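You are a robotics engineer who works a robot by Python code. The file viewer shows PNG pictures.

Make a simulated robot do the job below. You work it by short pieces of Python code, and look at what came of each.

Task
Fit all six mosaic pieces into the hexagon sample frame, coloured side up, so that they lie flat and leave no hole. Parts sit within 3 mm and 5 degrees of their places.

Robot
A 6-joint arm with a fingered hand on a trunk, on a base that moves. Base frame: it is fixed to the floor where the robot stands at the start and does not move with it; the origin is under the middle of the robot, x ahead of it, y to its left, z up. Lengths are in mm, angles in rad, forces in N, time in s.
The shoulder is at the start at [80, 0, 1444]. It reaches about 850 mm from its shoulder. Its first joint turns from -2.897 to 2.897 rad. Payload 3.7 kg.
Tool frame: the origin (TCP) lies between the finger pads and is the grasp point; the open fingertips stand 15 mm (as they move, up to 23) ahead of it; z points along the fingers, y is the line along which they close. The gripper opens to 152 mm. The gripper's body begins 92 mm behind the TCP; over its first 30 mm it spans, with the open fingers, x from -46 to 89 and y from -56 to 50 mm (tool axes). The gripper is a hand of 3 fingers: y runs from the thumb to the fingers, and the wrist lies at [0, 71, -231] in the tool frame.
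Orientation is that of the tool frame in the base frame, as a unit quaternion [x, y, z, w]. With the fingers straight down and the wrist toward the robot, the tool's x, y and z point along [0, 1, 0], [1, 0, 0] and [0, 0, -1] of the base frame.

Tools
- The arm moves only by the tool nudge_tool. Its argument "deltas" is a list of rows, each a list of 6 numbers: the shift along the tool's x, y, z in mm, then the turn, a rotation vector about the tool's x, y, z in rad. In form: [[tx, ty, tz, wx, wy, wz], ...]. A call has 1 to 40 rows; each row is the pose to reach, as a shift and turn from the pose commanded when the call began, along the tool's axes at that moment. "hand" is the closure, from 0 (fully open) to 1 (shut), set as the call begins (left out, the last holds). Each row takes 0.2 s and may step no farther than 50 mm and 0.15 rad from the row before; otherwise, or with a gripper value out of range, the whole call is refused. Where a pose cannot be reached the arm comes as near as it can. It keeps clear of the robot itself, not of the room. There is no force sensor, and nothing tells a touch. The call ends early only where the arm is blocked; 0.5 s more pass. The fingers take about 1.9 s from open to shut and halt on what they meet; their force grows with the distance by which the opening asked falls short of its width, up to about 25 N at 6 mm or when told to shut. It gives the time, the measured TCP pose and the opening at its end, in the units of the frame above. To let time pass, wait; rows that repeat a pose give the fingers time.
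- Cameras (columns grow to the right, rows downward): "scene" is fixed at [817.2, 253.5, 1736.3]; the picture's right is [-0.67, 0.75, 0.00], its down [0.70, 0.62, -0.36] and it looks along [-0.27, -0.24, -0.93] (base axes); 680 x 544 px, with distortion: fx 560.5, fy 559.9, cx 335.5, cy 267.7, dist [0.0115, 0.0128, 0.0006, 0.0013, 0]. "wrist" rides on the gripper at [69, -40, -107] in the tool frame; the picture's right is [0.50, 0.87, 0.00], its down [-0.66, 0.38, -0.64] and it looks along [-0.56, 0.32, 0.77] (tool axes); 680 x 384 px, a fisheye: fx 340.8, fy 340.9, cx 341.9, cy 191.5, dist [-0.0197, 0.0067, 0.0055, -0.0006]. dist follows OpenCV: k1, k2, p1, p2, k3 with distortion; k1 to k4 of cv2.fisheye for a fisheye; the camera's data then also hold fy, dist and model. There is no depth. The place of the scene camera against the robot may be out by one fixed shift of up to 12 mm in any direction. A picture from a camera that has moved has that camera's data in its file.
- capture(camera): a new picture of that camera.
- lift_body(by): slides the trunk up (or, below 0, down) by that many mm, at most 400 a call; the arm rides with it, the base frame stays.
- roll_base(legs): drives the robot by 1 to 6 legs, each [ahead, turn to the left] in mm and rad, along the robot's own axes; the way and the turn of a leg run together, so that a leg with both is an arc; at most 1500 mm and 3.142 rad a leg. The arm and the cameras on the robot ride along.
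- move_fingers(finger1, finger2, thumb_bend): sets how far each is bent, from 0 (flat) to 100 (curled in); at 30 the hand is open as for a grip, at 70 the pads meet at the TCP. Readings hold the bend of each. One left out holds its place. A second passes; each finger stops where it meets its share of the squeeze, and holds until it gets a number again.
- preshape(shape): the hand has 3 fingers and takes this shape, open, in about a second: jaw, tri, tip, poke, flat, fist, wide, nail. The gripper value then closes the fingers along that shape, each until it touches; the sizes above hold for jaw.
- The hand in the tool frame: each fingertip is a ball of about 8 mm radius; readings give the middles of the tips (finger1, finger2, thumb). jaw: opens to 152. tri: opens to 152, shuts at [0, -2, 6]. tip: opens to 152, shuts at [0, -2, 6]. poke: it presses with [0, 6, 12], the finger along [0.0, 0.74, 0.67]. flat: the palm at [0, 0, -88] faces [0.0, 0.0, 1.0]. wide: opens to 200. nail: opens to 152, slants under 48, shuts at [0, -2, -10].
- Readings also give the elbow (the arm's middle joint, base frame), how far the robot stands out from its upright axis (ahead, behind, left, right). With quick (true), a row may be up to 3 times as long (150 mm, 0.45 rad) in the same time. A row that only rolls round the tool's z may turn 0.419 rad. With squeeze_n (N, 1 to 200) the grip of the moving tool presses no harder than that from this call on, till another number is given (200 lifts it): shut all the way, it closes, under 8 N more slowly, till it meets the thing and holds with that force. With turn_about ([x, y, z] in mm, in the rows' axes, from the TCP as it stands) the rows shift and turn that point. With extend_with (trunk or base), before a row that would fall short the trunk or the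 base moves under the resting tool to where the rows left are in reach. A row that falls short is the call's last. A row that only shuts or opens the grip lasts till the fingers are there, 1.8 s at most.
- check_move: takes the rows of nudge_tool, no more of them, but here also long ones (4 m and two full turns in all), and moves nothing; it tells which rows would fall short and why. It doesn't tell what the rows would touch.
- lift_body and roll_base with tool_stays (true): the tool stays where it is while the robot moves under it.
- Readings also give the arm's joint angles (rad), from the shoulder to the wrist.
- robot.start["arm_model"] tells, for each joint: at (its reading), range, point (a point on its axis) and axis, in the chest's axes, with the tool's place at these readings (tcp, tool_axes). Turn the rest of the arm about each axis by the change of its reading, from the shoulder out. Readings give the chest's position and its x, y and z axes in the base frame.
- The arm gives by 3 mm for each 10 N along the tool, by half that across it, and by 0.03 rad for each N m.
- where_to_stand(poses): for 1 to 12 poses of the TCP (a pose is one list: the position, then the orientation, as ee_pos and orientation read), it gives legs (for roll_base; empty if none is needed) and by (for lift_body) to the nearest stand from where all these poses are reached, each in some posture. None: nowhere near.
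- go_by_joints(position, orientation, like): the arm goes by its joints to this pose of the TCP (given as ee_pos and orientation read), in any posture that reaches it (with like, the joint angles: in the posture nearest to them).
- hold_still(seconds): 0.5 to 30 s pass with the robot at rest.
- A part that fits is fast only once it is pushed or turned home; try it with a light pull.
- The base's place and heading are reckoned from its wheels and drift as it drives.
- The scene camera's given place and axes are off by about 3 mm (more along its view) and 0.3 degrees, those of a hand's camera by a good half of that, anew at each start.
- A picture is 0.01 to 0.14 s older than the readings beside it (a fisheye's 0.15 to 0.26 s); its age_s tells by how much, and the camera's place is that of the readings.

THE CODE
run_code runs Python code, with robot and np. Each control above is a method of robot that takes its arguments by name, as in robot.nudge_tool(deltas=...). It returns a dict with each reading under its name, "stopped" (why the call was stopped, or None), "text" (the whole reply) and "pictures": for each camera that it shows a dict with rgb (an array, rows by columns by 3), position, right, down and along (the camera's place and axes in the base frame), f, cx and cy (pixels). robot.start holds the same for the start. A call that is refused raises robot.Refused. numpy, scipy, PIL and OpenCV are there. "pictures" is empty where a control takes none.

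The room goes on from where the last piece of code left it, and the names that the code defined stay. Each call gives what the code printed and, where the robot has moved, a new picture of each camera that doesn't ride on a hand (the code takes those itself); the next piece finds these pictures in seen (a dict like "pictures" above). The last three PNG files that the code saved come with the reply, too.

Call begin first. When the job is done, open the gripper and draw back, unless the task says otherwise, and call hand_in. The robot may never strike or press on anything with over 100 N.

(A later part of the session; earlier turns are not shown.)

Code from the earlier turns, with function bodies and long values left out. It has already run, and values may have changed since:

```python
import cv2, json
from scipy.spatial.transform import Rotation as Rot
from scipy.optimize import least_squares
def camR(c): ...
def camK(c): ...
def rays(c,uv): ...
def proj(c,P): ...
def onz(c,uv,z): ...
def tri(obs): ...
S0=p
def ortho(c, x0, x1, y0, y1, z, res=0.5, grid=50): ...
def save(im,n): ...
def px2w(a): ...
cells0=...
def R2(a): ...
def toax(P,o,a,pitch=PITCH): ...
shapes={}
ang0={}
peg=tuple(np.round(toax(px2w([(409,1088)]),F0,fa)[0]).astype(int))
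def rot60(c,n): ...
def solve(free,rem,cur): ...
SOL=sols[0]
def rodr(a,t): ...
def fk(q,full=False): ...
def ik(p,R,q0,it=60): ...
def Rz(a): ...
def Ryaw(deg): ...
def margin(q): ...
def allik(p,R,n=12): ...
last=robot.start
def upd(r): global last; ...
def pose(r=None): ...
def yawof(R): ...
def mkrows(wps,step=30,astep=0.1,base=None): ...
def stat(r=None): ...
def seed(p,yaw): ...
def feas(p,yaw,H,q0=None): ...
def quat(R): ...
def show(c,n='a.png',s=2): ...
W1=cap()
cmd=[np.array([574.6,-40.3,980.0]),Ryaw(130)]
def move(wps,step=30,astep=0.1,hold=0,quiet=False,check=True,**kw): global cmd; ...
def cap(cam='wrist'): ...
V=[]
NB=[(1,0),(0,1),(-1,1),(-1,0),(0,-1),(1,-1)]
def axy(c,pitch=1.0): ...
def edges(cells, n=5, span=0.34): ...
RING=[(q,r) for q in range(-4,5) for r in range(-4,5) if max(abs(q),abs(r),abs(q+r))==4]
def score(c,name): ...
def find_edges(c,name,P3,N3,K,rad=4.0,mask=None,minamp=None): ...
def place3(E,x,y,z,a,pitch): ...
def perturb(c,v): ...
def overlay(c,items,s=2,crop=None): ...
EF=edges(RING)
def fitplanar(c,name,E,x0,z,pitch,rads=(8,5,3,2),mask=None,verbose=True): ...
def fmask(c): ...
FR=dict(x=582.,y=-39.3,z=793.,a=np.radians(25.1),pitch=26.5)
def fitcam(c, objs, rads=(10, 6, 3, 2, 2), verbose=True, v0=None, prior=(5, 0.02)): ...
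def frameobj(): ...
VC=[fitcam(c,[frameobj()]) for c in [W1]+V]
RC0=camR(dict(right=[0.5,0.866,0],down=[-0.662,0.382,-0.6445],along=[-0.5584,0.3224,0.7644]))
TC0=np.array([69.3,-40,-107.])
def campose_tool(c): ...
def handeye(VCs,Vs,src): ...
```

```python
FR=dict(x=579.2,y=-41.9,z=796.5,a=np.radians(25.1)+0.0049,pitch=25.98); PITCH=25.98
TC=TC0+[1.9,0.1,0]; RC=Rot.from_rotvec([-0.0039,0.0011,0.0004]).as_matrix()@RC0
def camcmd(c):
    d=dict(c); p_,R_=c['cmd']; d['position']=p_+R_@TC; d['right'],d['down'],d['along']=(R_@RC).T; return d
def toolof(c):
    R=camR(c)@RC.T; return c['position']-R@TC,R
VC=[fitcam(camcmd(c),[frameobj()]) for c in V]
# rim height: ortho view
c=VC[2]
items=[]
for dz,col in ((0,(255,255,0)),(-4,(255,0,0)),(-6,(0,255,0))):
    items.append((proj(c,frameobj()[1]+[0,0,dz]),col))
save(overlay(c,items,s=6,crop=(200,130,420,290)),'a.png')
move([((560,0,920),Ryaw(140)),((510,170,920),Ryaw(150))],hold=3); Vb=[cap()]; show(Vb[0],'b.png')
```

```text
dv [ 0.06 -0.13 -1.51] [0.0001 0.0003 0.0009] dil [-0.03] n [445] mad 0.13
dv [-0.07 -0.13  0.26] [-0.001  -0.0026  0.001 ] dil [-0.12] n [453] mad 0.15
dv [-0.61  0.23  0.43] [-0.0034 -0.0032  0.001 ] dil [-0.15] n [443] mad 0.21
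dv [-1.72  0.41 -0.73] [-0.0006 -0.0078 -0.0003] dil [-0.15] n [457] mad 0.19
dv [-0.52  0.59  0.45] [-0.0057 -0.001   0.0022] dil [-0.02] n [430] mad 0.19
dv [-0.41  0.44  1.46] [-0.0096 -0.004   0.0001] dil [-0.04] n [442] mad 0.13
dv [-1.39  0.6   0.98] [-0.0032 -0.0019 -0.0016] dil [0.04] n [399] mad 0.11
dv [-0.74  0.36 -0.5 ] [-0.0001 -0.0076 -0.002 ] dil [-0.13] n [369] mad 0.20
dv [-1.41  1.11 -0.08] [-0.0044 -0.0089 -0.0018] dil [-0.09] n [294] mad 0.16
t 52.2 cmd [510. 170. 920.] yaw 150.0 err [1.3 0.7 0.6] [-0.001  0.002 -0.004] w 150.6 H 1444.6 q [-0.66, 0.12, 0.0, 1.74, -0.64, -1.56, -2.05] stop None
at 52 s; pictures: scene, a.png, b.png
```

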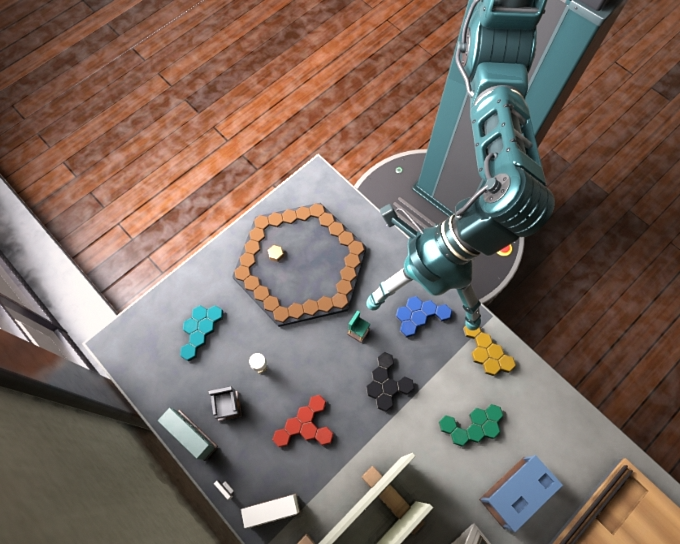

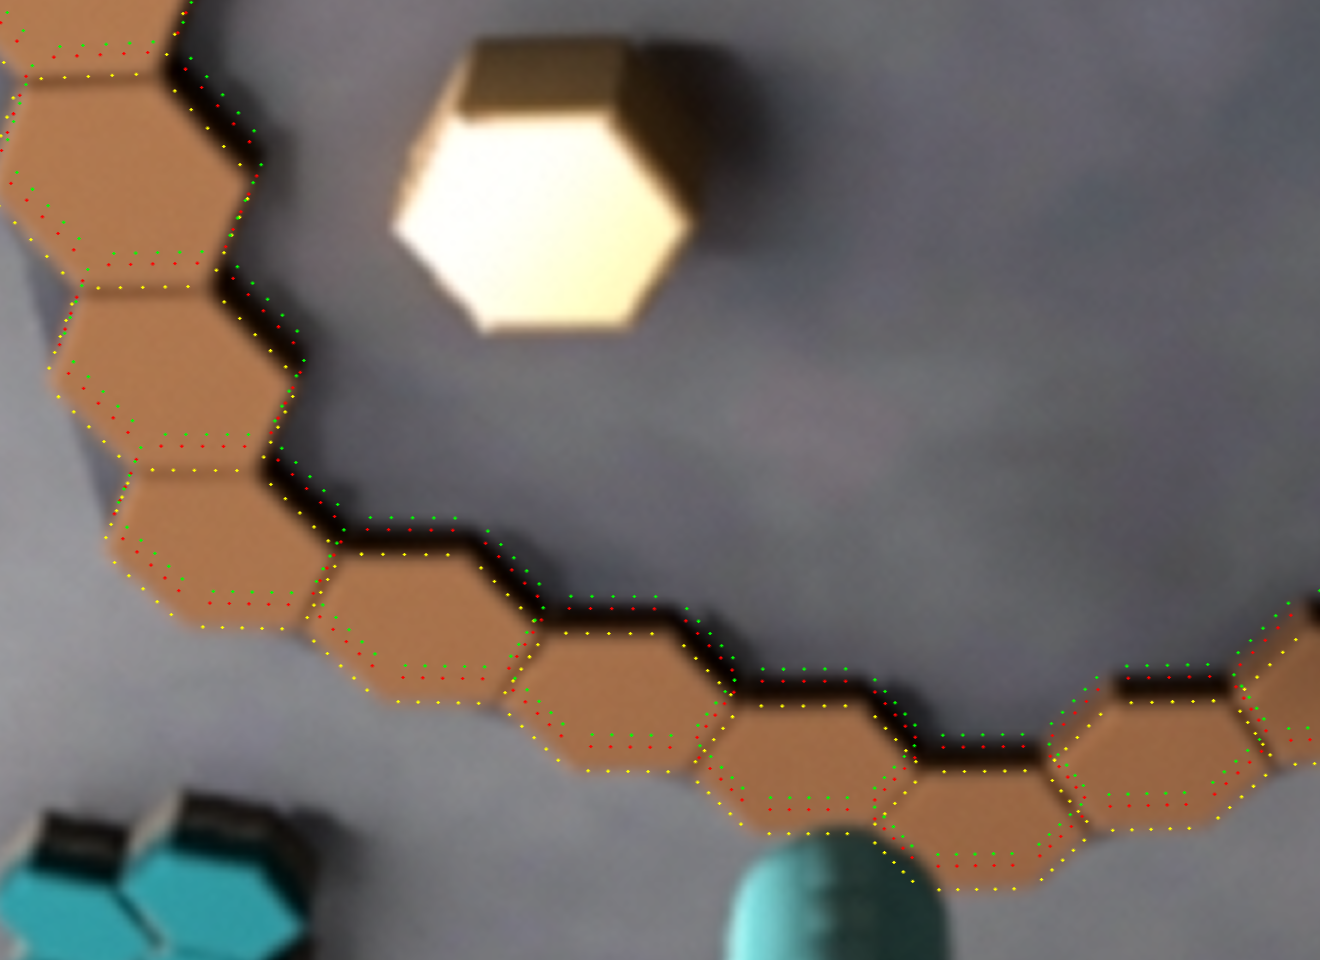

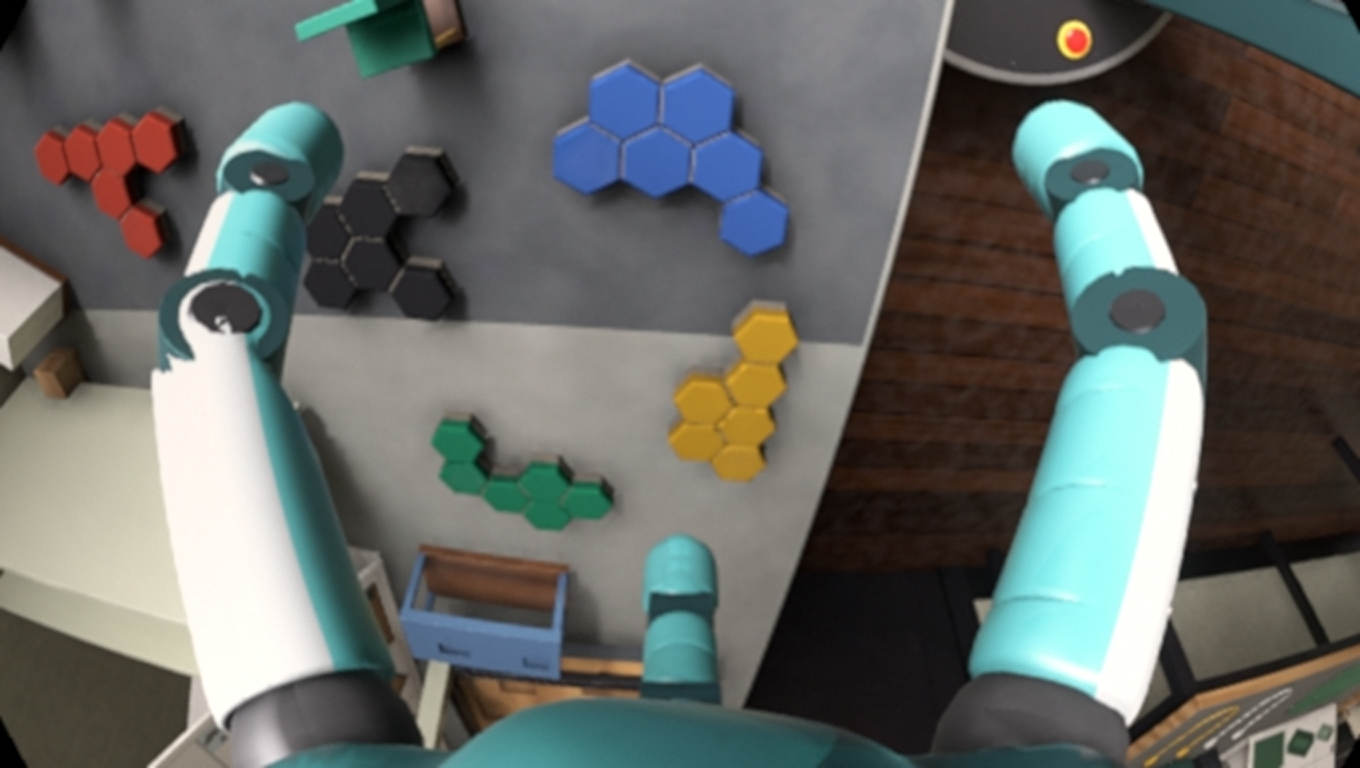

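```python
move([((490,250,900),Ryaw(150)),((490,250,845),Ryaw(150))],hold=3); Vb.append(cap()); show(Vb[-1],'a.png')
EP={k:edges(shapes[k]) for k in shapes}
def fitpiece(cs,name,x0,rads=(12,8,4,2.5,2),fixz=False,verbose=True,usemask=True):
    # x0: x,y,z,a of cell 0
    x=np.array(x0,float); E=EP[name]; dil=-0.5
    for rad in rads:
        D=[]
        for c in cs:
            P3,N3,K=place3(E,*x,PITCH); P3=P3+N3*(K==0)[:,None]*dil
            m,nn,ok=find_edges(c,name,P3,N3,K,rad,fmask(c) if usemask and name not in('teal','green') else None)
            if rad>4: ok&=K==0
            D.append((c,m,nn,ok))
        def res(v):
            P3,N3,K=place3(E,v[0],v[1],v[2],v[3],PITCH); P3=P3+N3*(K==0)[:,None]*v[4]
            return np.concatenate([np.sum((proj(c,P3)-m)*nn,1)[ok] for c,m,nn,ok in D]+[[(v[4]+.5)*2,(v[2]-x0[2])*(30 if fixz or rad>4 else 0.02)]])
        o=least_squares(res,np.r_[x,dil],loss='cauchy',f_scale=0.3*max(1,rad/2),x_scale=[1,1,1,.01,1]); x=o.x[:4]; dil=o.x[4]
    if verbose: print(name,x[:3].round(2),np.degrees(x[3]).round(2),'dil %.2f'%dil,'n',[int(d[3].sum()) for d in D],'mad %.2f'%np.median(np.abs(o.fun)))
    return x
# scene camera shift from the frame
SC=fitcam(perturb(S0,np.array([0,8,-15,0,0,0.])),[frameobj()],prior=(30,0.003)); print(SC['position']-S0['position'])
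PP={}
for k in shapes:
    uv=proj(S0,np.r_[cells0[k][0],792]); p0=onz(SC,uv,797)[0]
    PP[k]=fitpiece([SC],k,[p0[0],p0[1],797,ang0[k]+0.005],rads=(4,3,2),fixz=True,usemask=False)
for k in ('blue','yellow','black','green'):
    fitpiece([camcmd(Vb[0])],k,PP[k])
y1=fitpiece([camcmd(Vb[1])],'yellow',PP['yellow'])
fitpiece([camcmd(c) for c in Vb],'yellow',PP['yellow'])
fitpiece([VC[5],VC[6],VC[4]],'teal',PP['teal'])
c=camcmd(Vb[1]); P3=place3(EP['yellow'],*y1,PITCH)[0]
uv=proj(c,P3); m=uv.mean(0).astype(int)
save(overlay(c,[(proj(c,P3+[0,0,dz]),col) for dz,col in ((0,(255,255,255)),(-10,(255,0,0)),(-12,(0,255,0)))],s=6,crop=(m[0]-100,max(0,m[1]-90),m[0]+100,m[1]+70)),'b.png')
```

```text
t 53.9 cmd [490. 250. 845.] yaw 150.0 err [1.2 0.8 0.8] [ 0.     0.    -0.004] w 150.6 H 1444.6 q [-0.86, 0.25, 0.0, 1.28, -0.69, -1.42, -1.68] stop None
dv [-3.8  -5.52  3.84] [ 0.0008 -0.0012  0.0036] dil [-0.01] n [600] mad 0.11
[ -3.79975078   2.47636791 -11.16477687]
yellow [483.4  341.15 797.  ] 24.23 dil -0.42 n [140] mad 0.26
green [563.24 373.32 797.  ] 24.95 dil -0.64 n [144] mad 0.15
blue [483.44 209.05 797.  ] -4.39 dil -0.53 n [138] mad 0.15
black [623.69 240.07 797.  ] 19.56 dil -0.43 n [105] mad 0.09
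red [772.3  193.84 797.  ] -4.67 dil -0.52 n [144] mad 0.11
teal [748.96 -83.13 797.  ] 11.49 dil -0.77 n [136] mad 0.11
blue [480.98 207.71 789.63] -4.55 dil -0.08 n [140] mad 0.21
yellow [481.68 333.47 797.46] 24.43 dil -0.50 n [116] mad 0.60
black [621.1  241.79 786.06] 19.42 dil 3.07 n [75] mad 0.20
green [562.38 375.93 788.13] 24.74 dil 0.16 n [113] mad 0.21
yellow [480.56 337.8  793.41] 24.55 dil -0.60 n [108] mad 0.43
yellow [480.56 340.58 790.83] 24.01 dil -0.41 n [106, 102] mad 0.27
teal [747.17 -85.62 792.06] 11.23 dil -0.59 n [116, 106, 140] mad 0.43
at 54 s; pictures: scene, a.png, b.png
```

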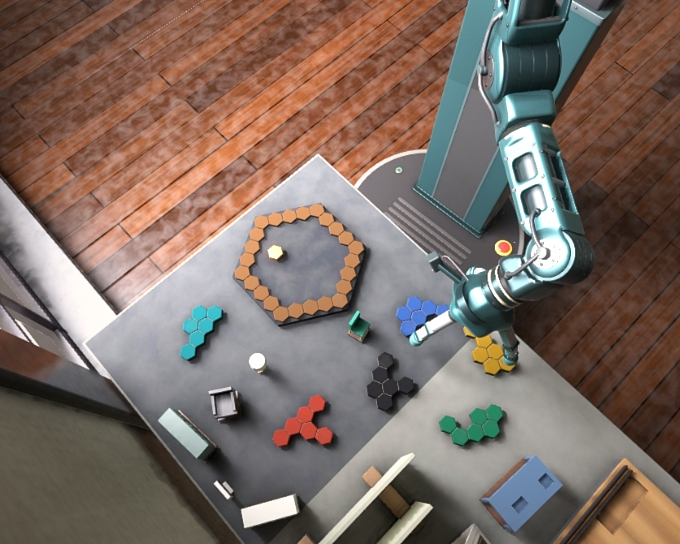

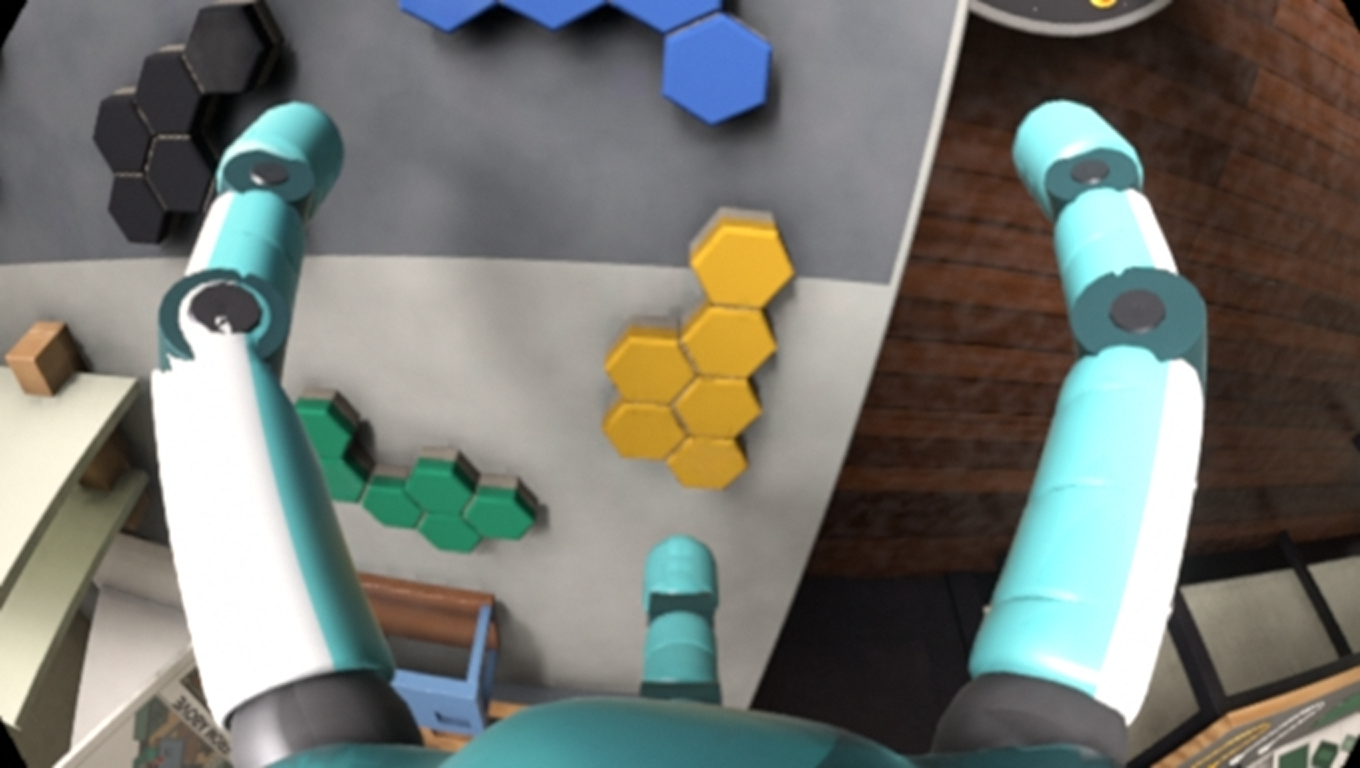

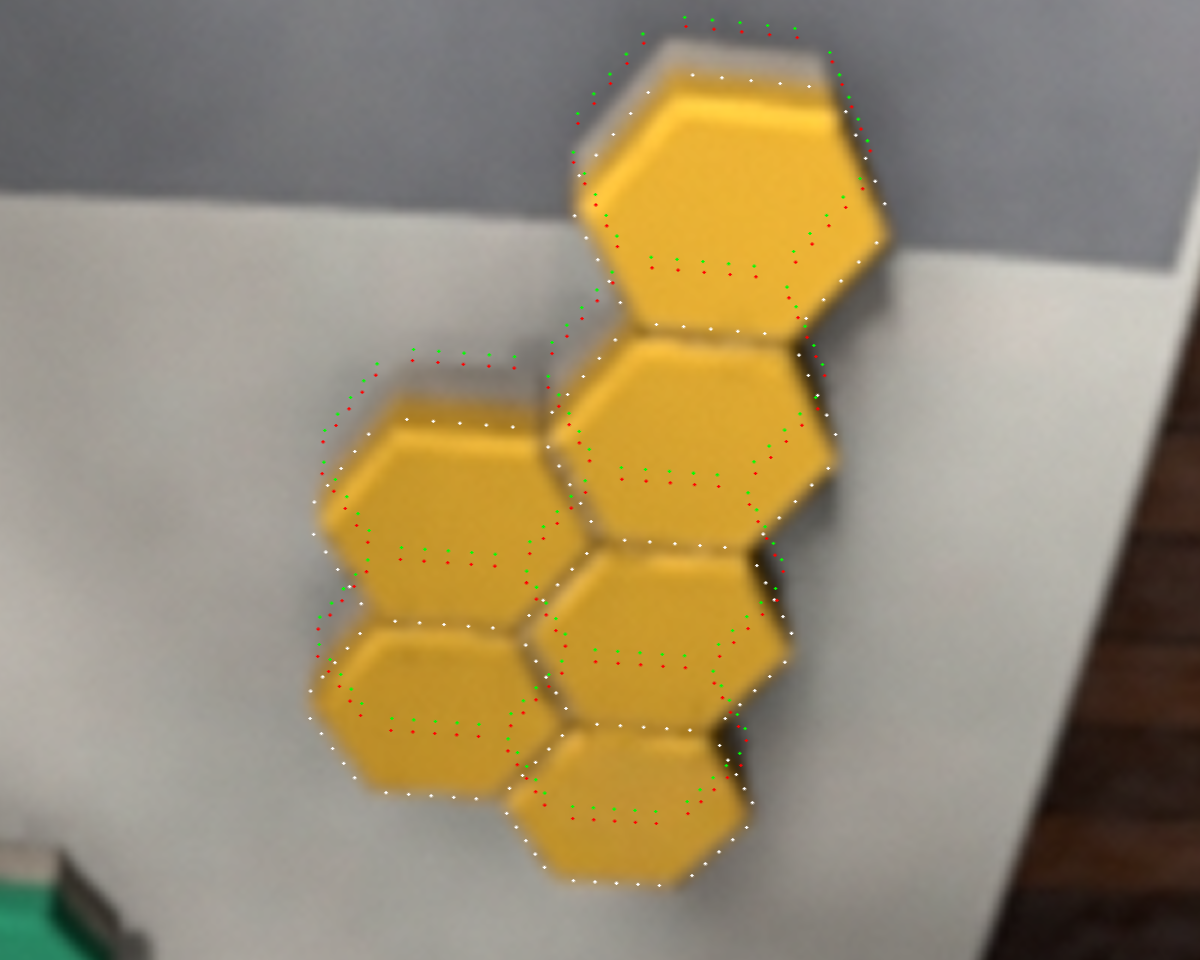

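```python
RB=8.25
def segs(cells,inset=0.5):
    S={tuple(int(v) for v in c) for c in cells}; out=[]
    for c in S:
        for d in NB:
            if (c[0]+d[0],c[1]+d[1]) in S: continue
            nv=axy(d)[0]; tv=np.array([-nv[1],nv[0]]); m=axy(c)[0]*PITCH+nv*PITCH/2
            out.append((m-tv*7.5,m+tv*7.5))
    return np.array(out)
def sdist(SG,P):
    a=SG[:,0]; d=SG[:,1]-a
    t=np.clip(((P[:,None]-a)*d).sum(-1)/(d*d).sum(-1),0,1); v=P[:,None]-(a+t[...,None]*d)
    return np.linalg.norm(v,axis=-1)+0.5,v
from scipy.ndimage import distance_transform_edt
GR={}
def field(name):
    SG=segs(shapes[name]); com=axy(shapes[name],PITCH).mean(0)
    xs=np.arange(-130,130,0.25); X,Y=np.meshgrid(xs,xs); P=np.c_[X.ravel(),Y.ravel()]+com
    D=np.concatenate([sdist(SG,P[i:i+100000])[0].min(1) for i in range(0,len(P),100000)])
    ins=np.linalg.norm(P[:,None]-axy(shapes[name],PITCH),axis=-1).min(1)<14
    D[ins]=0
    return D.reshape(X.shape),com,SG
FLD={k:field(k) for k in shapes}
def contact(name,C,th):
    D,com,SG=FLD[name]; rs=np.arange(70,5,-0.25); u=np.array([np.cos(th),np.sin(th)])
    P=C[:,None]+rs[None,:,None]*u-com; I=np.round((P+130)/0.25).astype(int)
    hit=D[I[...,1],I[...,0]]<RB; i=hit.argmax(1); r=np.where(hit.any(1),rs[i],np.nan); return r
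def cone(name,C,th,r):
    # least angle between the radial line and the contact normals, and whether it sits in a notch
    SG=FLD[name][2]; u=np.array([np.cos(th),np.sin(th)]); d,v=sdist(SG,(C+r*u)[None]); d=d[0]; v=v[0]
    a=[np.degrees((np.arctan2(x[1],x[0])-th+np.pi)%(2*np.pi)-np.pi) for x in v[d<d.min()+0.5]]
    if min(a)<-5 and max(a)>5 and max(a)-min(a)>45: return 0.,1
    x=v[d.argmin()]; return float(np.degrees((np.arctan2(x[1],x[0])-th+np.pi)%(2*np.pi)-np.pi)),0
for k in shapes:
    com=FLD[k][1]; g=np.arange(-22,22.1,0.5); C=np.array([(a,b) for a in g for b in g])+com; out=[]
    for deg in range(0,120,3):
        ths=np.radians(deg+np.array([0,120,240])); r=np.array([contact(k,C,t) for t in ths]).T
        ok=np.where(np.nan_to_num(np.ptp(r,axis=1),nan=9)<0.55)[0]
        for i in ok:
            cs=[cone(k,C[i],t,r[i,j]) for j,t in enumerate(ths)]
            out.append((max(abs(c[0]) for c in cs),deg,C[i],r[i].mean(),cs,np.linalg.norm(C[i]-com)))
    out.sort(key=lambda o:o[0]+o[5]*0.3-3*sum(c[1] for c in o[4])); sel=[]
    for o in out:
        if all(abs((o[1]-s_[1]+60)%120-60)>12 or np.linalg.norm(o[2]-s_[2])>7 for s_ in sel): sel.append(o)
    GR[k]=sel[:6]; print(k)
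    for i,o in enumerate(GR[k]): print('  ',i,'deg',o[1],'C',o[2].round(1),'r %.1f'%o[3],[(round(a),n) for a,n in o[4]],'com %.1f'%o[5])
im=np.full((6*220,6*220,3),255,np.uint8)
for a,k in enumerate(shapes):
    for b,o in enumerate(GR[k]):
        n,cc=SOL[k]; Rm=R2(n*np.pi/3+FR['a']); com=FLD[k][1]
        f=lambda P:tuple(int(v) for v in np.round(np.array([b*220+110,a*220+110])+(Rm@(P-com))*[1.6,-1.6]))
        for s_ in FLD[k][2]: cv2.line(im,f(s_[0]),f(s_[1]),(0,0,0),1,cv2.LINE_AA)
        for t in np.radians(o[1]+np.array([0,120,240])):
            P=o[2]+o[3]*np.array([np.cos(t),np.sin(t)]); cv2.circle(im,f(P),13,(255,0,0),1,cv2.LINE_AA); cv2.line(im,f(o[2]),f(P),(0,0,255),1,cv2.LINE_AA)
            w_=axy(cc[0],PITCH)[0]+R2(n*np.pi/3)@P; allc=[(nm,c) for nm in SOL for c in SOL[nm][1] if nm!=k]+[('rim',c) for c in RING]+[('peg',peg)]
            near={nm for nm,c in allc if np.linalg.norm(axy(c,PITCH)[0]-w_)<13+6}
            cv2.putText(im,','.join(near),f(P),0,0.4,(0,120,0),1)
        cv2.circle(im,f(com),2,(0,0,0),-1); cv2.putText(im,'%s %d'%(k,b),(b*220+3,a*220+14),0,0.5,(0,0,0),1)
save(im,'a.png')
```

```text
yellow
   0 deg 30 C [  0.2 -30.2] r 37.5 [(-2, 0), (1, 0), (1, 0)] com 11.5
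   1 deg 9 C [  0.2 -30.2] r 34.0 [(-9, 0), (-9, 0), (-9, 0)] com 11.5
   2 deg 51 C [  0.2 -30.2] r 34.1 [(9, 0), (9, 0), (9, 0)] com 11.5
   3 deg 69 C [  0.2 -15.2] r 34.1 [(-9, 0), (-9, 0), (-9, 0)] com 21.5
   4 deg 90 C [-12.8 -22.7] r 39.0 [(30, 0), (-30, 0), (0, 1)] com 11.2
   5 deg 90 C [-25.8 -44.7] r 38.9 [(30, 0), (-30, 0), (-30, 0)] com 18.6
green
   0 deg 30 C [13.1 -7.7] r 37.5 [(-2, 0), (1, 0), (1, 0)] com 23.8
   1 deg 111 C [ 26.1 -15.2] r 34.0 [(9, 0), (9, 0), (9, 0)] com 11.2
   2 deg 9 C [13.1 -7.7] r 34.0 [(-9, 0), (-9, 0), (-9, 0)] com 23.8
   3 deg 30 C [ 26.1 -44.7] r 39.0 [(0, 1), (30, 0), (-30, 0)] com 18.6
   4 deg 90 C [ 38.6 -22.2] r 39.0 [(-30, 0), (30, 0), (30, 0)] com 11.2
   5 deg 72 C [ 41.1 -37.2] r 33.2 [(-12, 0), (48, 0), (-12, 0)] com 17.0
blue
   0 deg 90 C [ 39.  -37.2] r 37.6 [(0, 0), (-2, 0), (2, 0)] com 12.8
   1 deg 51 C [ 26.  -29.7] r 34.0 [(9, 0), (9, 0), (9, 0)] com 7.4
   2 deg 69 C [ 39.  -37.2] r 34.0 [(-9, 0), (-9, 0), (-9, 0)] com 12.8
   3 deg 111 C [ 39.  -37.2] r 34.0 [(9, 0), (9, 0), (9, 0)] com 12.8
   4 deg 30 C [ 13.5 -22.7] r 38.9 [(30, 0), (30, 0), (-30, 0)] com 19.3
   5 deg 15 C [ 25.5 -15.2] r 48.1 [(45, 0), (-15, 0), (-15, 0)] com 13.0
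black
   0 deg 0 C [ 12.7 -22.5] r 46.7 [(0, 0), (0, 0), (0, 0)] com 8.5
   1 deg 90 C [  0.2 -30. ] r 52.6 [(-1, 0), (1, 0), (1, 0)] com 8.5
   2 deg 69 C [  0.2 -30. ] r 47.2 [(-11, 0), (-10, 0), (-9, 0)] com 8.5
   3 deg 51 C [ 25.7 -30. ] r 34.1 [(9, 0), (9, 0), (9, 0)] com 17.0
   4 deg 105 C [  0.2 -30. ] r 48.4 [(15, 0), (15, 0), (0, 1)] com 8.5
   5 deg 15 C [ 13.2 -22.5] r 46.6 [(22, 0), (21, 0), (24, 0)] com 8.7
red
   0 deg 30 C [ 12.8 -37.2] r 24.0 [(0, 1), (0, 1), (0, 1)] com 4.0
   1 deg 72 C [ -0.2 -30.2] r 47.7 [(-12, 0), (-12, 0), (-12, 0)] com 11.5
   2 deg 90 C [ 12.8 -37.2] r 53.9 [(-30, 0), (30, 0), (-30, 0)] com 4.0
   3 deg 90 C [ 25.8 -44.7] r 38.9 [(-30, 0), (30, 0), (-30, 0)] com 18.6
   4 deg 48 C [  2.8 -30.2] r 33.0 [(12, 0), (-49, 0), (0, 1)] com 8.7
   5 deg 12 C [  1.3 -32.2] r 33.1 [(0, 1), (50, 0), (-12, 0)] com 9.6
teal
   0 deg 90 C [ 26.1 -15. ] r 37.6 [(-1, 0), (1, 0), (1, 0)] com 11.3
   1 deg 69 C [ 26.1 -15. ] r 34.0 [(-9, 0), (-9, 0), (-9, 0)] com 11.3
   2 deg 111 C [ 26.1 -15. ] r 34.1 [(9, 0), (9, 0), (9, 0)] com 11.3
   3 deg 51 C [13.1 -7.5] r 34.0 [(9, 0), (9, 0), (9, 0)] com 21.5
   4 deg 30 C [26.1  0. ] r 38.9 [(30, 0), (-30, 0), (0, 1)] com 11.3
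   5 deg 30 C [52.1  0. ] r 38.8 [(30, 0), (-30, 0), (30, 0)] com 19.0
at 54 s; pictures: a.png
```

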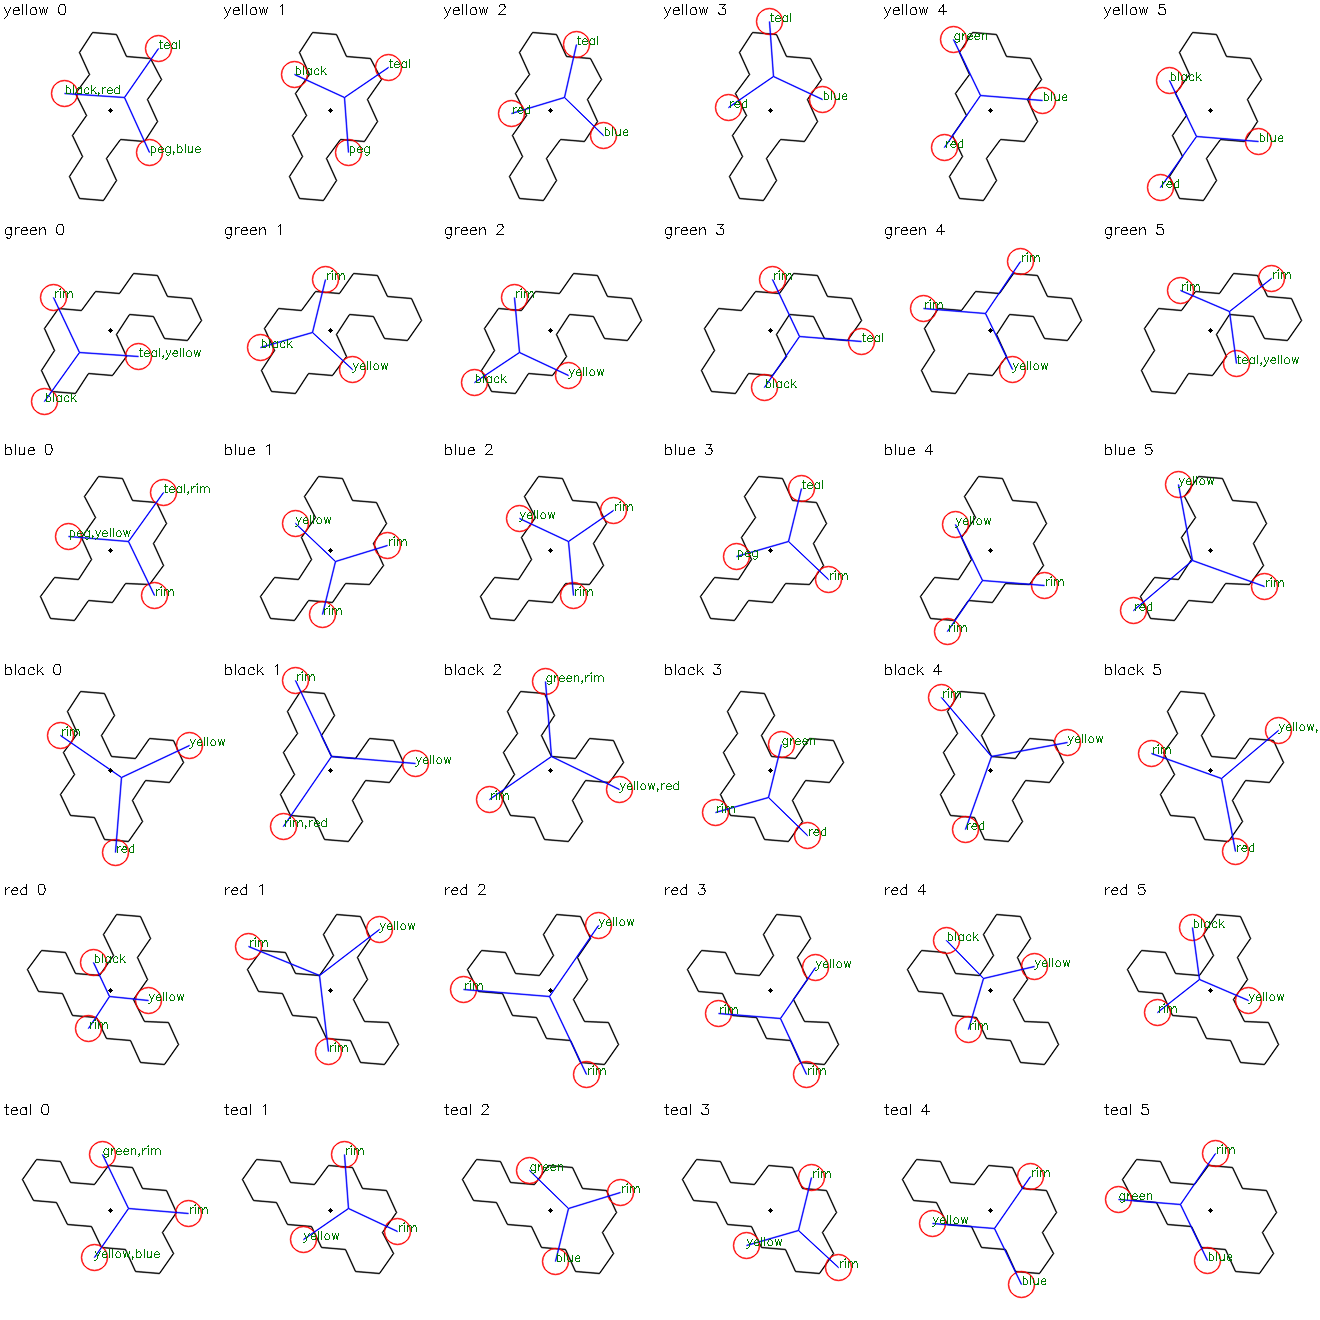

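```python
s3=np.sqrt(3)
GP={'green':(np.array([PITCH,-15.]),109.5,34.3),'black':(np.array([PITCH/2,-22.5]),0,46.7),'red':(np.array([0,-30.]),71,47.6),
    'blue':(np.array([PITCH,-30.]),49.5,34.3),'teal':(np.array([PITCH,-15.]),70.5,34.3),'yellow':(np.array([0,-30.]),49.5,34.3)}
ZT=792.0
for k in shapes:
    uv=proj(S0,np.r_[cells0[k][0],792]); p0=onz(SC,uv,ZT)[0]
    PP[k]=fitpiece([SC],k,[p0[0],p0[1],ZT,ang0[k]+0.005],rads=(4,3,2),fixz=True,usemask=False)
def target(k):
    n,cc=SOL[k]; p=np.array([FR['x'],FR['y']])+R2(FR['a'])@axy(cc[0],PITCH)[0]
    return np.array([p[0],p[1],FR['z']-4+10,FR['a']+n*np.pi/3])
def wrap(a): return (a+180)%360-180
def grasp(k,pp,j):
    C,deg,r=GP[k]; p=pp[:2]+R2(pp[3])@C
    # thumb lies along -y of the tool = base direction yaw+180
    return p,wrap(np.degrees(pp[3])+deg+120*j-180)
CHX=104.2
def feasw(p,yaw,H):
    q,ok=feas((p[0]-CHX,p[1],p[2]),yaw,H); return margin(q) if ok else -1
for k in ('green','black','red','blue','teal','yellow'):
    print(k)
    for j in range(3):
        p1,y1=grasp(k,PP[k],j); p2,y2=grasp(k,target(k),j)
        az1=np.degrees(np.arctan2(p1[1],p1[0]-184)); az2=np.degrees(np.arctan2(p2[1],p2[0]-184))
        print(' ',j,p1.round(),'yaw %d rel %d'%(y1,wrap(y1-az1)),'->',p2.round(),'yaw %d rel %d'%(y2,wrap(y2-az2)))
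        Hs=range(1150,1460,30)
        print('      ',' '.join('%5d'%H for H in Hs))
        print('      ',' '.join('%5.2f'%min(feasw((*p1,z),y1,H) for z in (796,850)) for H in Hs))
        print('      ',' '.join('%5.2f'%min(feasw((*p2,z),y2,H) for z in (806,850)) for H in Hs))
```

```text
yellow [481.68 341.46 792.  ] 24.14 dil -0.31 n [140] mad 0.20
green [562.14 373.89 792.  ] 24.94 dil -0.53 n [145] mad 0.12
blue [481.84 208.63 792.  ] -4.41 dil -0.42 n [138] mad 0.12
black [622.78 239.88 792.  ] 19.51 dil -0.29 n [105] mad 0.08
red [772.14 193.31 792.  ] -4.68 dil -0.43 n [144] mad 0.08
teal [748.81 -84.97 792.  ] 11.5 dil -0.64 n [136] mad 0.09
green
  0 [592. 371.] yaw -45 rel -87 -> [553.  12.] yaw 14 rel 12
        1150  1180  1210  1240  1270  1300  1330  1360  1390  1420  1450
       -1.00  0.05  0.11  0.18 -1.00 -1.00 -1.00 -1.00 -1.00 -1.00 -1.00
       -1.00 -1.00 -1.00 -1.00 -1.00 -1.00 -1.00 -1.00 -1.00 -1.00 -1.00
  1 [592. 371.] yaw 74 rel 32 -> [553.  12.] yaw 134 rel 132
        1150  1180  1210  1240  1270  1300  1330  1360  1390  1420  1450
       -1.00 -1.00 -1.00 -1.00 -1.00 -1.00 -1.00 -1.00 -1.00 -1.00 -1.00
       -1.00 -1.00  0.04  0.13  0.23  0.32  0.42  0.51  0.60  0.70  0.79
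  2 [592. 371.] yaw -165 rel 152 -> [553.  12.] yaw -105 rel -107
        1150  1180  1210  1240  1270  1300  1330  1360  1390  1420  1450
        0.27  0.30  0.33  0.36  0.39  0.42  0.47  0.52 -1.00 -1.00 -1.00
       -1.00 -1.00 -1.00 -1.00  0.02  0.09  0.17  0.26  0.34  0.43  0.52
black
  0 [643. 223.] yaw -160 rel 173 -> [534. -38.] yaw 85 rel 91
        1150  1180  1210  1240  1270  1300  1330  1360  1390  1420  1450
       -1.00 -1.00 -1.00 -1.00 -1.00 -1.00 -1.00  0.01  0.02  0.04 -1.00
       -1.00 -1.00 -1.00 -1.00 -1.00 -1.00  0.00  0.08  0.17  0.25  0.34
  1 [643. 223.] yaw -40 rel -66 -> [534. -38.] yaw -154 rel -148
        1150  1180  1210  1240  1270  1300  1330  1360  1390  1420  1450
       -1.00 -1.00 -1.00 -1.00 -1.00  0.05 -1.00 -1.00 -1.00 -1.00 -1.00
       -1.00 -1.00  0.09  0.20  0.31  0.41  0.45  0.50  0.55  0.60  0.66
  2 [643. 223.] yaw 79 rel 53 -> [534. -38.] yaw -34 rel -28
        1150  1180  1210  1240  1270  1300  1330  1360  1390  1420  1450
       -1.00 -1.00 -1.00 -1.00 -1.00 -1.00 -1.00 -1.00 -1.00 -1.00 -1.00
       -1.00 -1.00 -1.00 -1.00 -1.00 -1.00 -1.00 -1.00 -1.00 -1.00 -1.00
red
  0 [770. 163.] yaw -113 rel -129 -> [539. -78.] yaw -143 rel -131
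        1150  1180  1210  1240  1270  1300  1330  1360  1390  1420  1450
        0.45  0.52  0.59  0.39 -1.00 -1.00 -1.00 -1.00 -1.00 -1.00 -1.00
       -1.00 -1.00  0.02  0.11  0.21  0.30  0.39  0.49  0.58  0.68  0.77
  1 [770. 163.] yaw 6 rel -9 -> [539. -78.] yaw -23 rel -11
        1150  1180  1210  1240  1270  1300  1330  1360  1390  1420  1450
       -1.00 -1.00 -1.00 -1.00 -1.00 -1.00 -1.00 -1.00 -1.00 -1.00 -1.00
       -1.00 -1.00 -1.00 -1.00 -1.00 -1.00 -1.00 -1.00 -1.00 -1.00 -1.00
  2 [770. 163.] yaw 126 rel 110 -> [539. -78.] yaw 96 rel 108
        1150  1180  1210  1240  1270  1300  1330  1360  1390  1420  1450
        0.37  0.31 -1.00 -1.00 -1.00 -1.00 -1.00 -1.00 -1.00 -1.00 -1.00
       -1.00 -1.00 -1.00 -1.00  0.02  0.10  0.18  0.27  0.35  0.44  0.53
blue
  0 [505. 177.] yaw -134 rel -163 -> [628. -85.] yaw -45 rel -34
        1150  1180  1210  1240  1270  1300  1330  1360  1390  1420  1450
       -1.00  0.04  0.07  0.10  0.12  0.15  0.18  0.20  0.23  0.26  0.30
       -1.00 -1.00 -1.00 -1.00 -1.00 -1.00 -1.00 -1.00 -1.00 -1.00 -1.00
  1 [505. 177.] yaw -14 rel -43 -> [628. -85.] yaw 74 rel 85
        1150  1180  1210  1240  1270  1300  1330  1360  1390  1420  1450
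       -1.00 -1.00 -1.00 -1.00 -1.00 -1.00 -1.00 -1.00 -1.00 -1.00  0.02
       -1.00 -1.00 -1.00 -1.00 -1.00  0.03  0.11  0.19  0.28  0.38 -1.00
  2 [505. 177.] yaw 105 rel 76 -> [628. -85.] yaw -165 rel -154
        1150  1180  1210  1240  1270  1300  1330  1360  1390  1420  1450
       -1.00 -1.00 -1.00 -1.00 -1.00 -1.00 -1.00 -1.00  0.04  0.13  0.23
        0.10  0.19  0.23  0.26  0.29  0.32  0.36  0.40  0.44  0.49  0.54
teal
  0 [777. -94.] yaw -97 rel -88 -> [635.  -7.] yaw 35 rel 36
        1150  1180  1210  1240  1270  1300  1330  1360  1390  1420  1450
       -1.00 -1.00 -1.00 -1.00 -1.00 -1.00 -1.00 -1.00 -1.00 -1.00 -1.00
       -1.00 -1.00 -1.00 -1.00 -1.00 -1.00 -1.00 -1.00 -1.00 -1.00 -1.00
  1 [777. -94.] yaw 22 rel 31 -> [635.  -7.] yaw 155 rel 156
        1150  1180  1210  1240  1270  1300  1330  1360  1390  1420  1450
       -1.00 -1.00 -1.00 -1.00 -1.00 -1.00 -1.00 -1.00 -1.00 -1.00 -1.00
        0.10  0.16  0.19  0.22  0.25  0.28  0.31  0.35  0.38  0.43  0.48
  2 [777. -94.] yaw 142 rel 151 -> [635.  -7.] yaw -84 rel -83
        1150  1180  1210  1240  1270  1300  1330  1360  1390  1420  1450
        0.34  0.37  0.40  0.43  0.47  0.37 -1.00 -1.00 -1.00 -1.00 -1.00
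       -1.00 -1.00 -1.00 -1.00 -1.00  0.00  0.08  0.16  0.26  0.36 -1.00
yellow
  0 [494. 314.] yaw -106 rel -151 -> [594. -43.] yaw -105 rel -99
        1150  1180  1210  1240  1270  1300  1330  1360  1390  1420  1450
        0.07  0.16  0.25  0.29  0.33  0.36  0.40  0.44  0.49  0.54  0.60
       -1.00 -1.00 -1.00 -1.00  0.01  0.08  0.16  0.23  0.32  0.41  0.50
  1 [494. 314.] yaw 13 rel -31 -> [594. -43.] yaw 14 rel 20
        1150  1180  1210  1240  1270  1300  1330  1360  1390  1420  1450
       -1.00 -1.00 -1.00 -1.00 -1.00 -1.00 -1.00 -1.00 -1.00 -1.00 -1.00
       -1.00 -1.00 -1.00 -1.00 -1.00 -1.00 -1.00 -1.00 -1.00 -1.00 -1.00
  2 [494. 314.] yaw 133 rel 88 -> [594. -43.] yaw 134 rel 140
        1150  1180  1210  1240  1270  1300  1330  1360  1390  1420  1450
       -1.00 -1.00 -1.00 -1.00 -1.00  0.03  0.10  0.19  0.27  0.37 -1.00
       -1.00  0.06  0.15  0.24  0.34  0.43  0.52  0.62  0.69  0.75  0.81
at 54 s; pictures: none, as the robot has not moved
```

```python
def body(H):
    by=H-last['chest position'][2]
    assert cmd[0][2]+by>860
    r=upd(robot.lift_body(by=float(by))); cmd[0]=cmd[0]+[0,0,by]
    r=upd(robot.hold_still(seconds=1.0)); p,R=pose(); print('H',r['chest position'],'err',(p-cmd[0]).round(1),r['stopped'])
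def hand_for(r): return 1-(2*r-16.5)/151.0
r=upd(robot.preshape(shape='tip'))
move([((520,280,930),Ryaw(170)),((560,330,1030),Ryaw(194.5))],hand=hand_for(46))
body(1305)
pg,yg=grasp('green',PP['green'],2); print(pg,yg)
move([((*pg,860),Ryaw(yg))],hold=3); G=[cap()]
move([((*pg,825),Ryaw(yg))],hold=3); G.append(cap())
show(G[0],'a.png'); show(G[1],'b.png'); print(last['fingertips'])
for c in G: fitpiece([camcmd(c)],'green',PP['green'])
```

```text
t 57.1 cmd [ 560.  330. 1030.] yaw -165.5 err [0.3 0.5 1.8] [-0.002  0.001 -0.002] w 75.9 H 1444.6 q [-0.79, 0.5, 0.0, 1.59, -0.34, -1.48, -2.68] stop None
H [103.5, -1.4, 1306.2] err [-0.1  0.   1. ] None
[592.01994114 371.24352693] -165.56405324482398
t 61.6 cmd [592.  371.2 860. ] yaw -165.6 err [-0.8 -0.3  0.9] [ 0.002 -0.001 -0.004] w 75.9 H 1306.2 q [-0.81, 0.63, 0.0, 1.23, -0.37, -1.26, -2.58] stop None
t 62.7 cmd [592.  371.2 825. ] yaw -165.6 err [-0.   0.1  2.2] [ 0.    -0.003 -0.004] w 75.9 H 1306.2 q [-0.81, 0.62, 0.0, 1.12, -0.38, -1.14, -2.53] stop None
[[39.8, 23.1, 6.6], [-40.3, 22.9, 6.3], [0.4, -45.7, 5.9]]
green [561.99 374.28 788.56] 24.82 dil -0.58 n [130] mad 0.22
green [561.89 374.   788.85] 24.75 dil -0.56 n [128] mad 0.25
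at 63 s; pictures: scene, a.png, b.png
```

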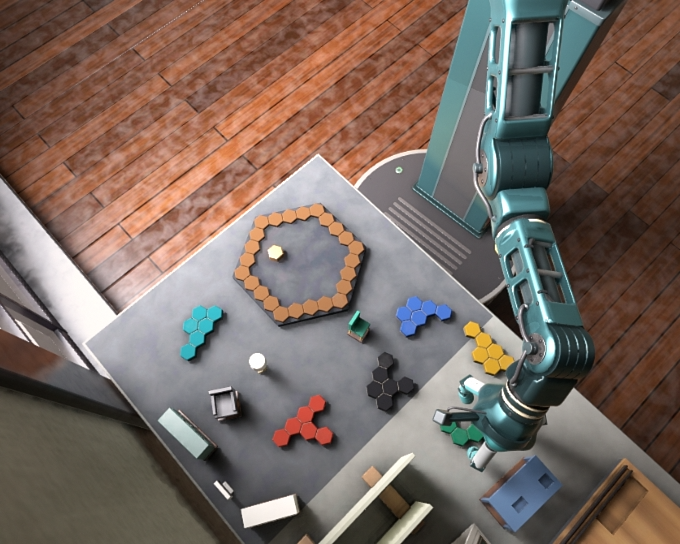

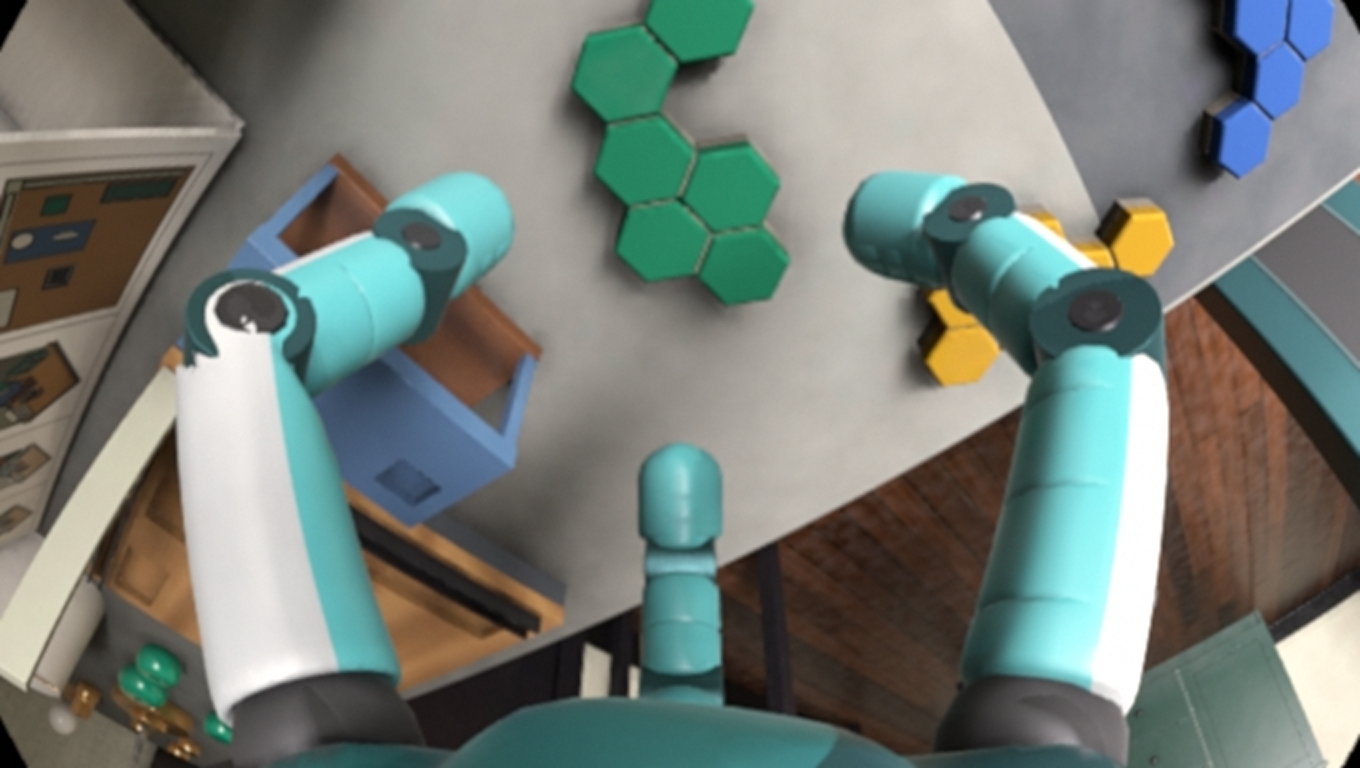

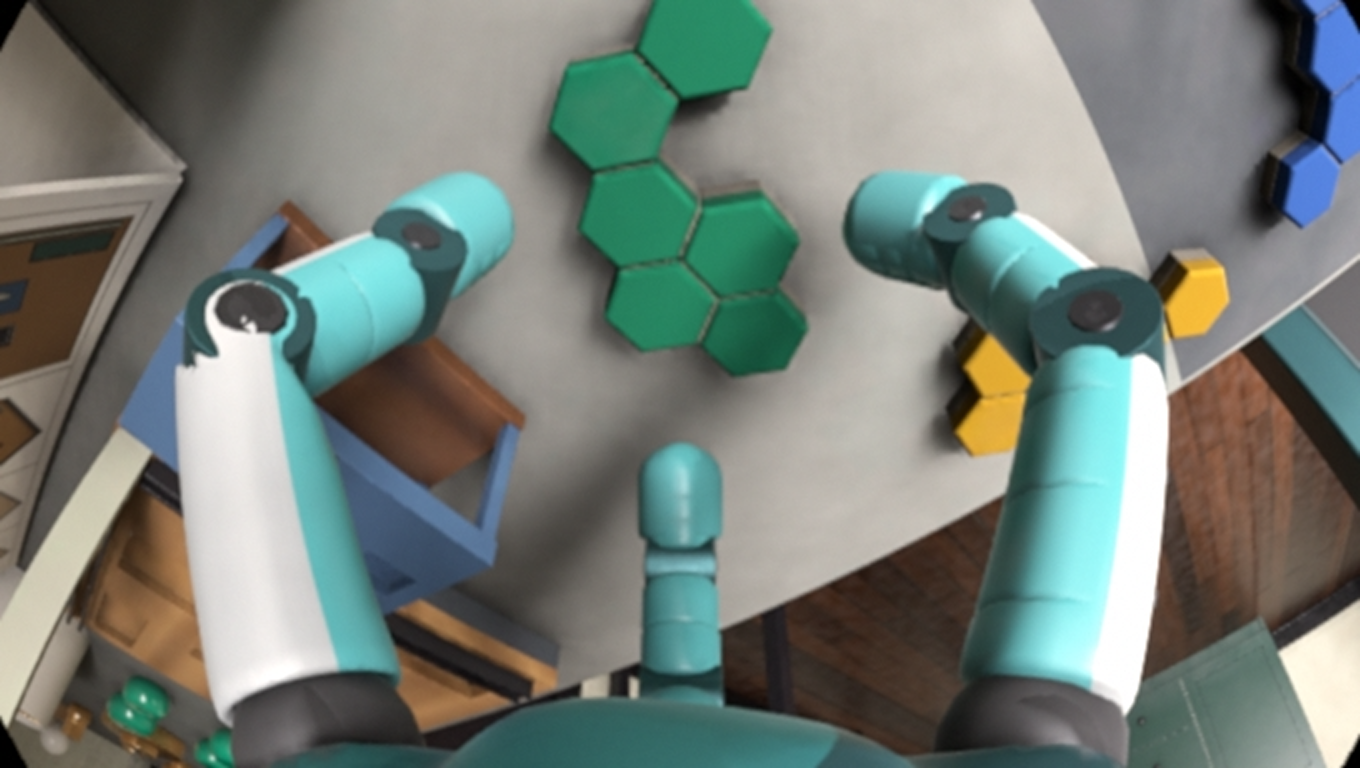

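```python
c=camcmd(G[1]); x=fitpiece([c],'green',PP['green']); P3=place3(EP['green'],*x,PITCH)[0]
save(overlay(c,[(proj(c,P3),(255,255,255))],s=6,crop=(260,0,430,200)),'a.png')
def ballsil(c,ctr,r=8.0):
    d=ctr-c['position']; L=np.linalg.norm(d); d/=L; a=np.cross(d,[0,0,1.]); a/=np.linalg.norm(a); b=np.cross(d,a)
    t=np.linspace(0,2*np.pi,40,endpoint=False); return proj(c,ctr+r*(np.cos(t)[:,None]*a+np.sin(t)[:,None]*b))
p_,R_=c['cmd']; rr=(75.9+16.5)/2
tips=[np.array([rr*np.cos(t),rr*np.sin(t),6]) for t in np.radians([30,150,270])]
save(overlay(c,[(ballsil(c,p_+R_@t),(255,0,0)) for t in tips],s=4,crop=(170,60,510,300)),'b.png')
```

```text
green [561.89 374.   788.85] 24.75 dil -0.56 n [128] mad 0.25
at 63 s; pictures: a.png, b.png
```

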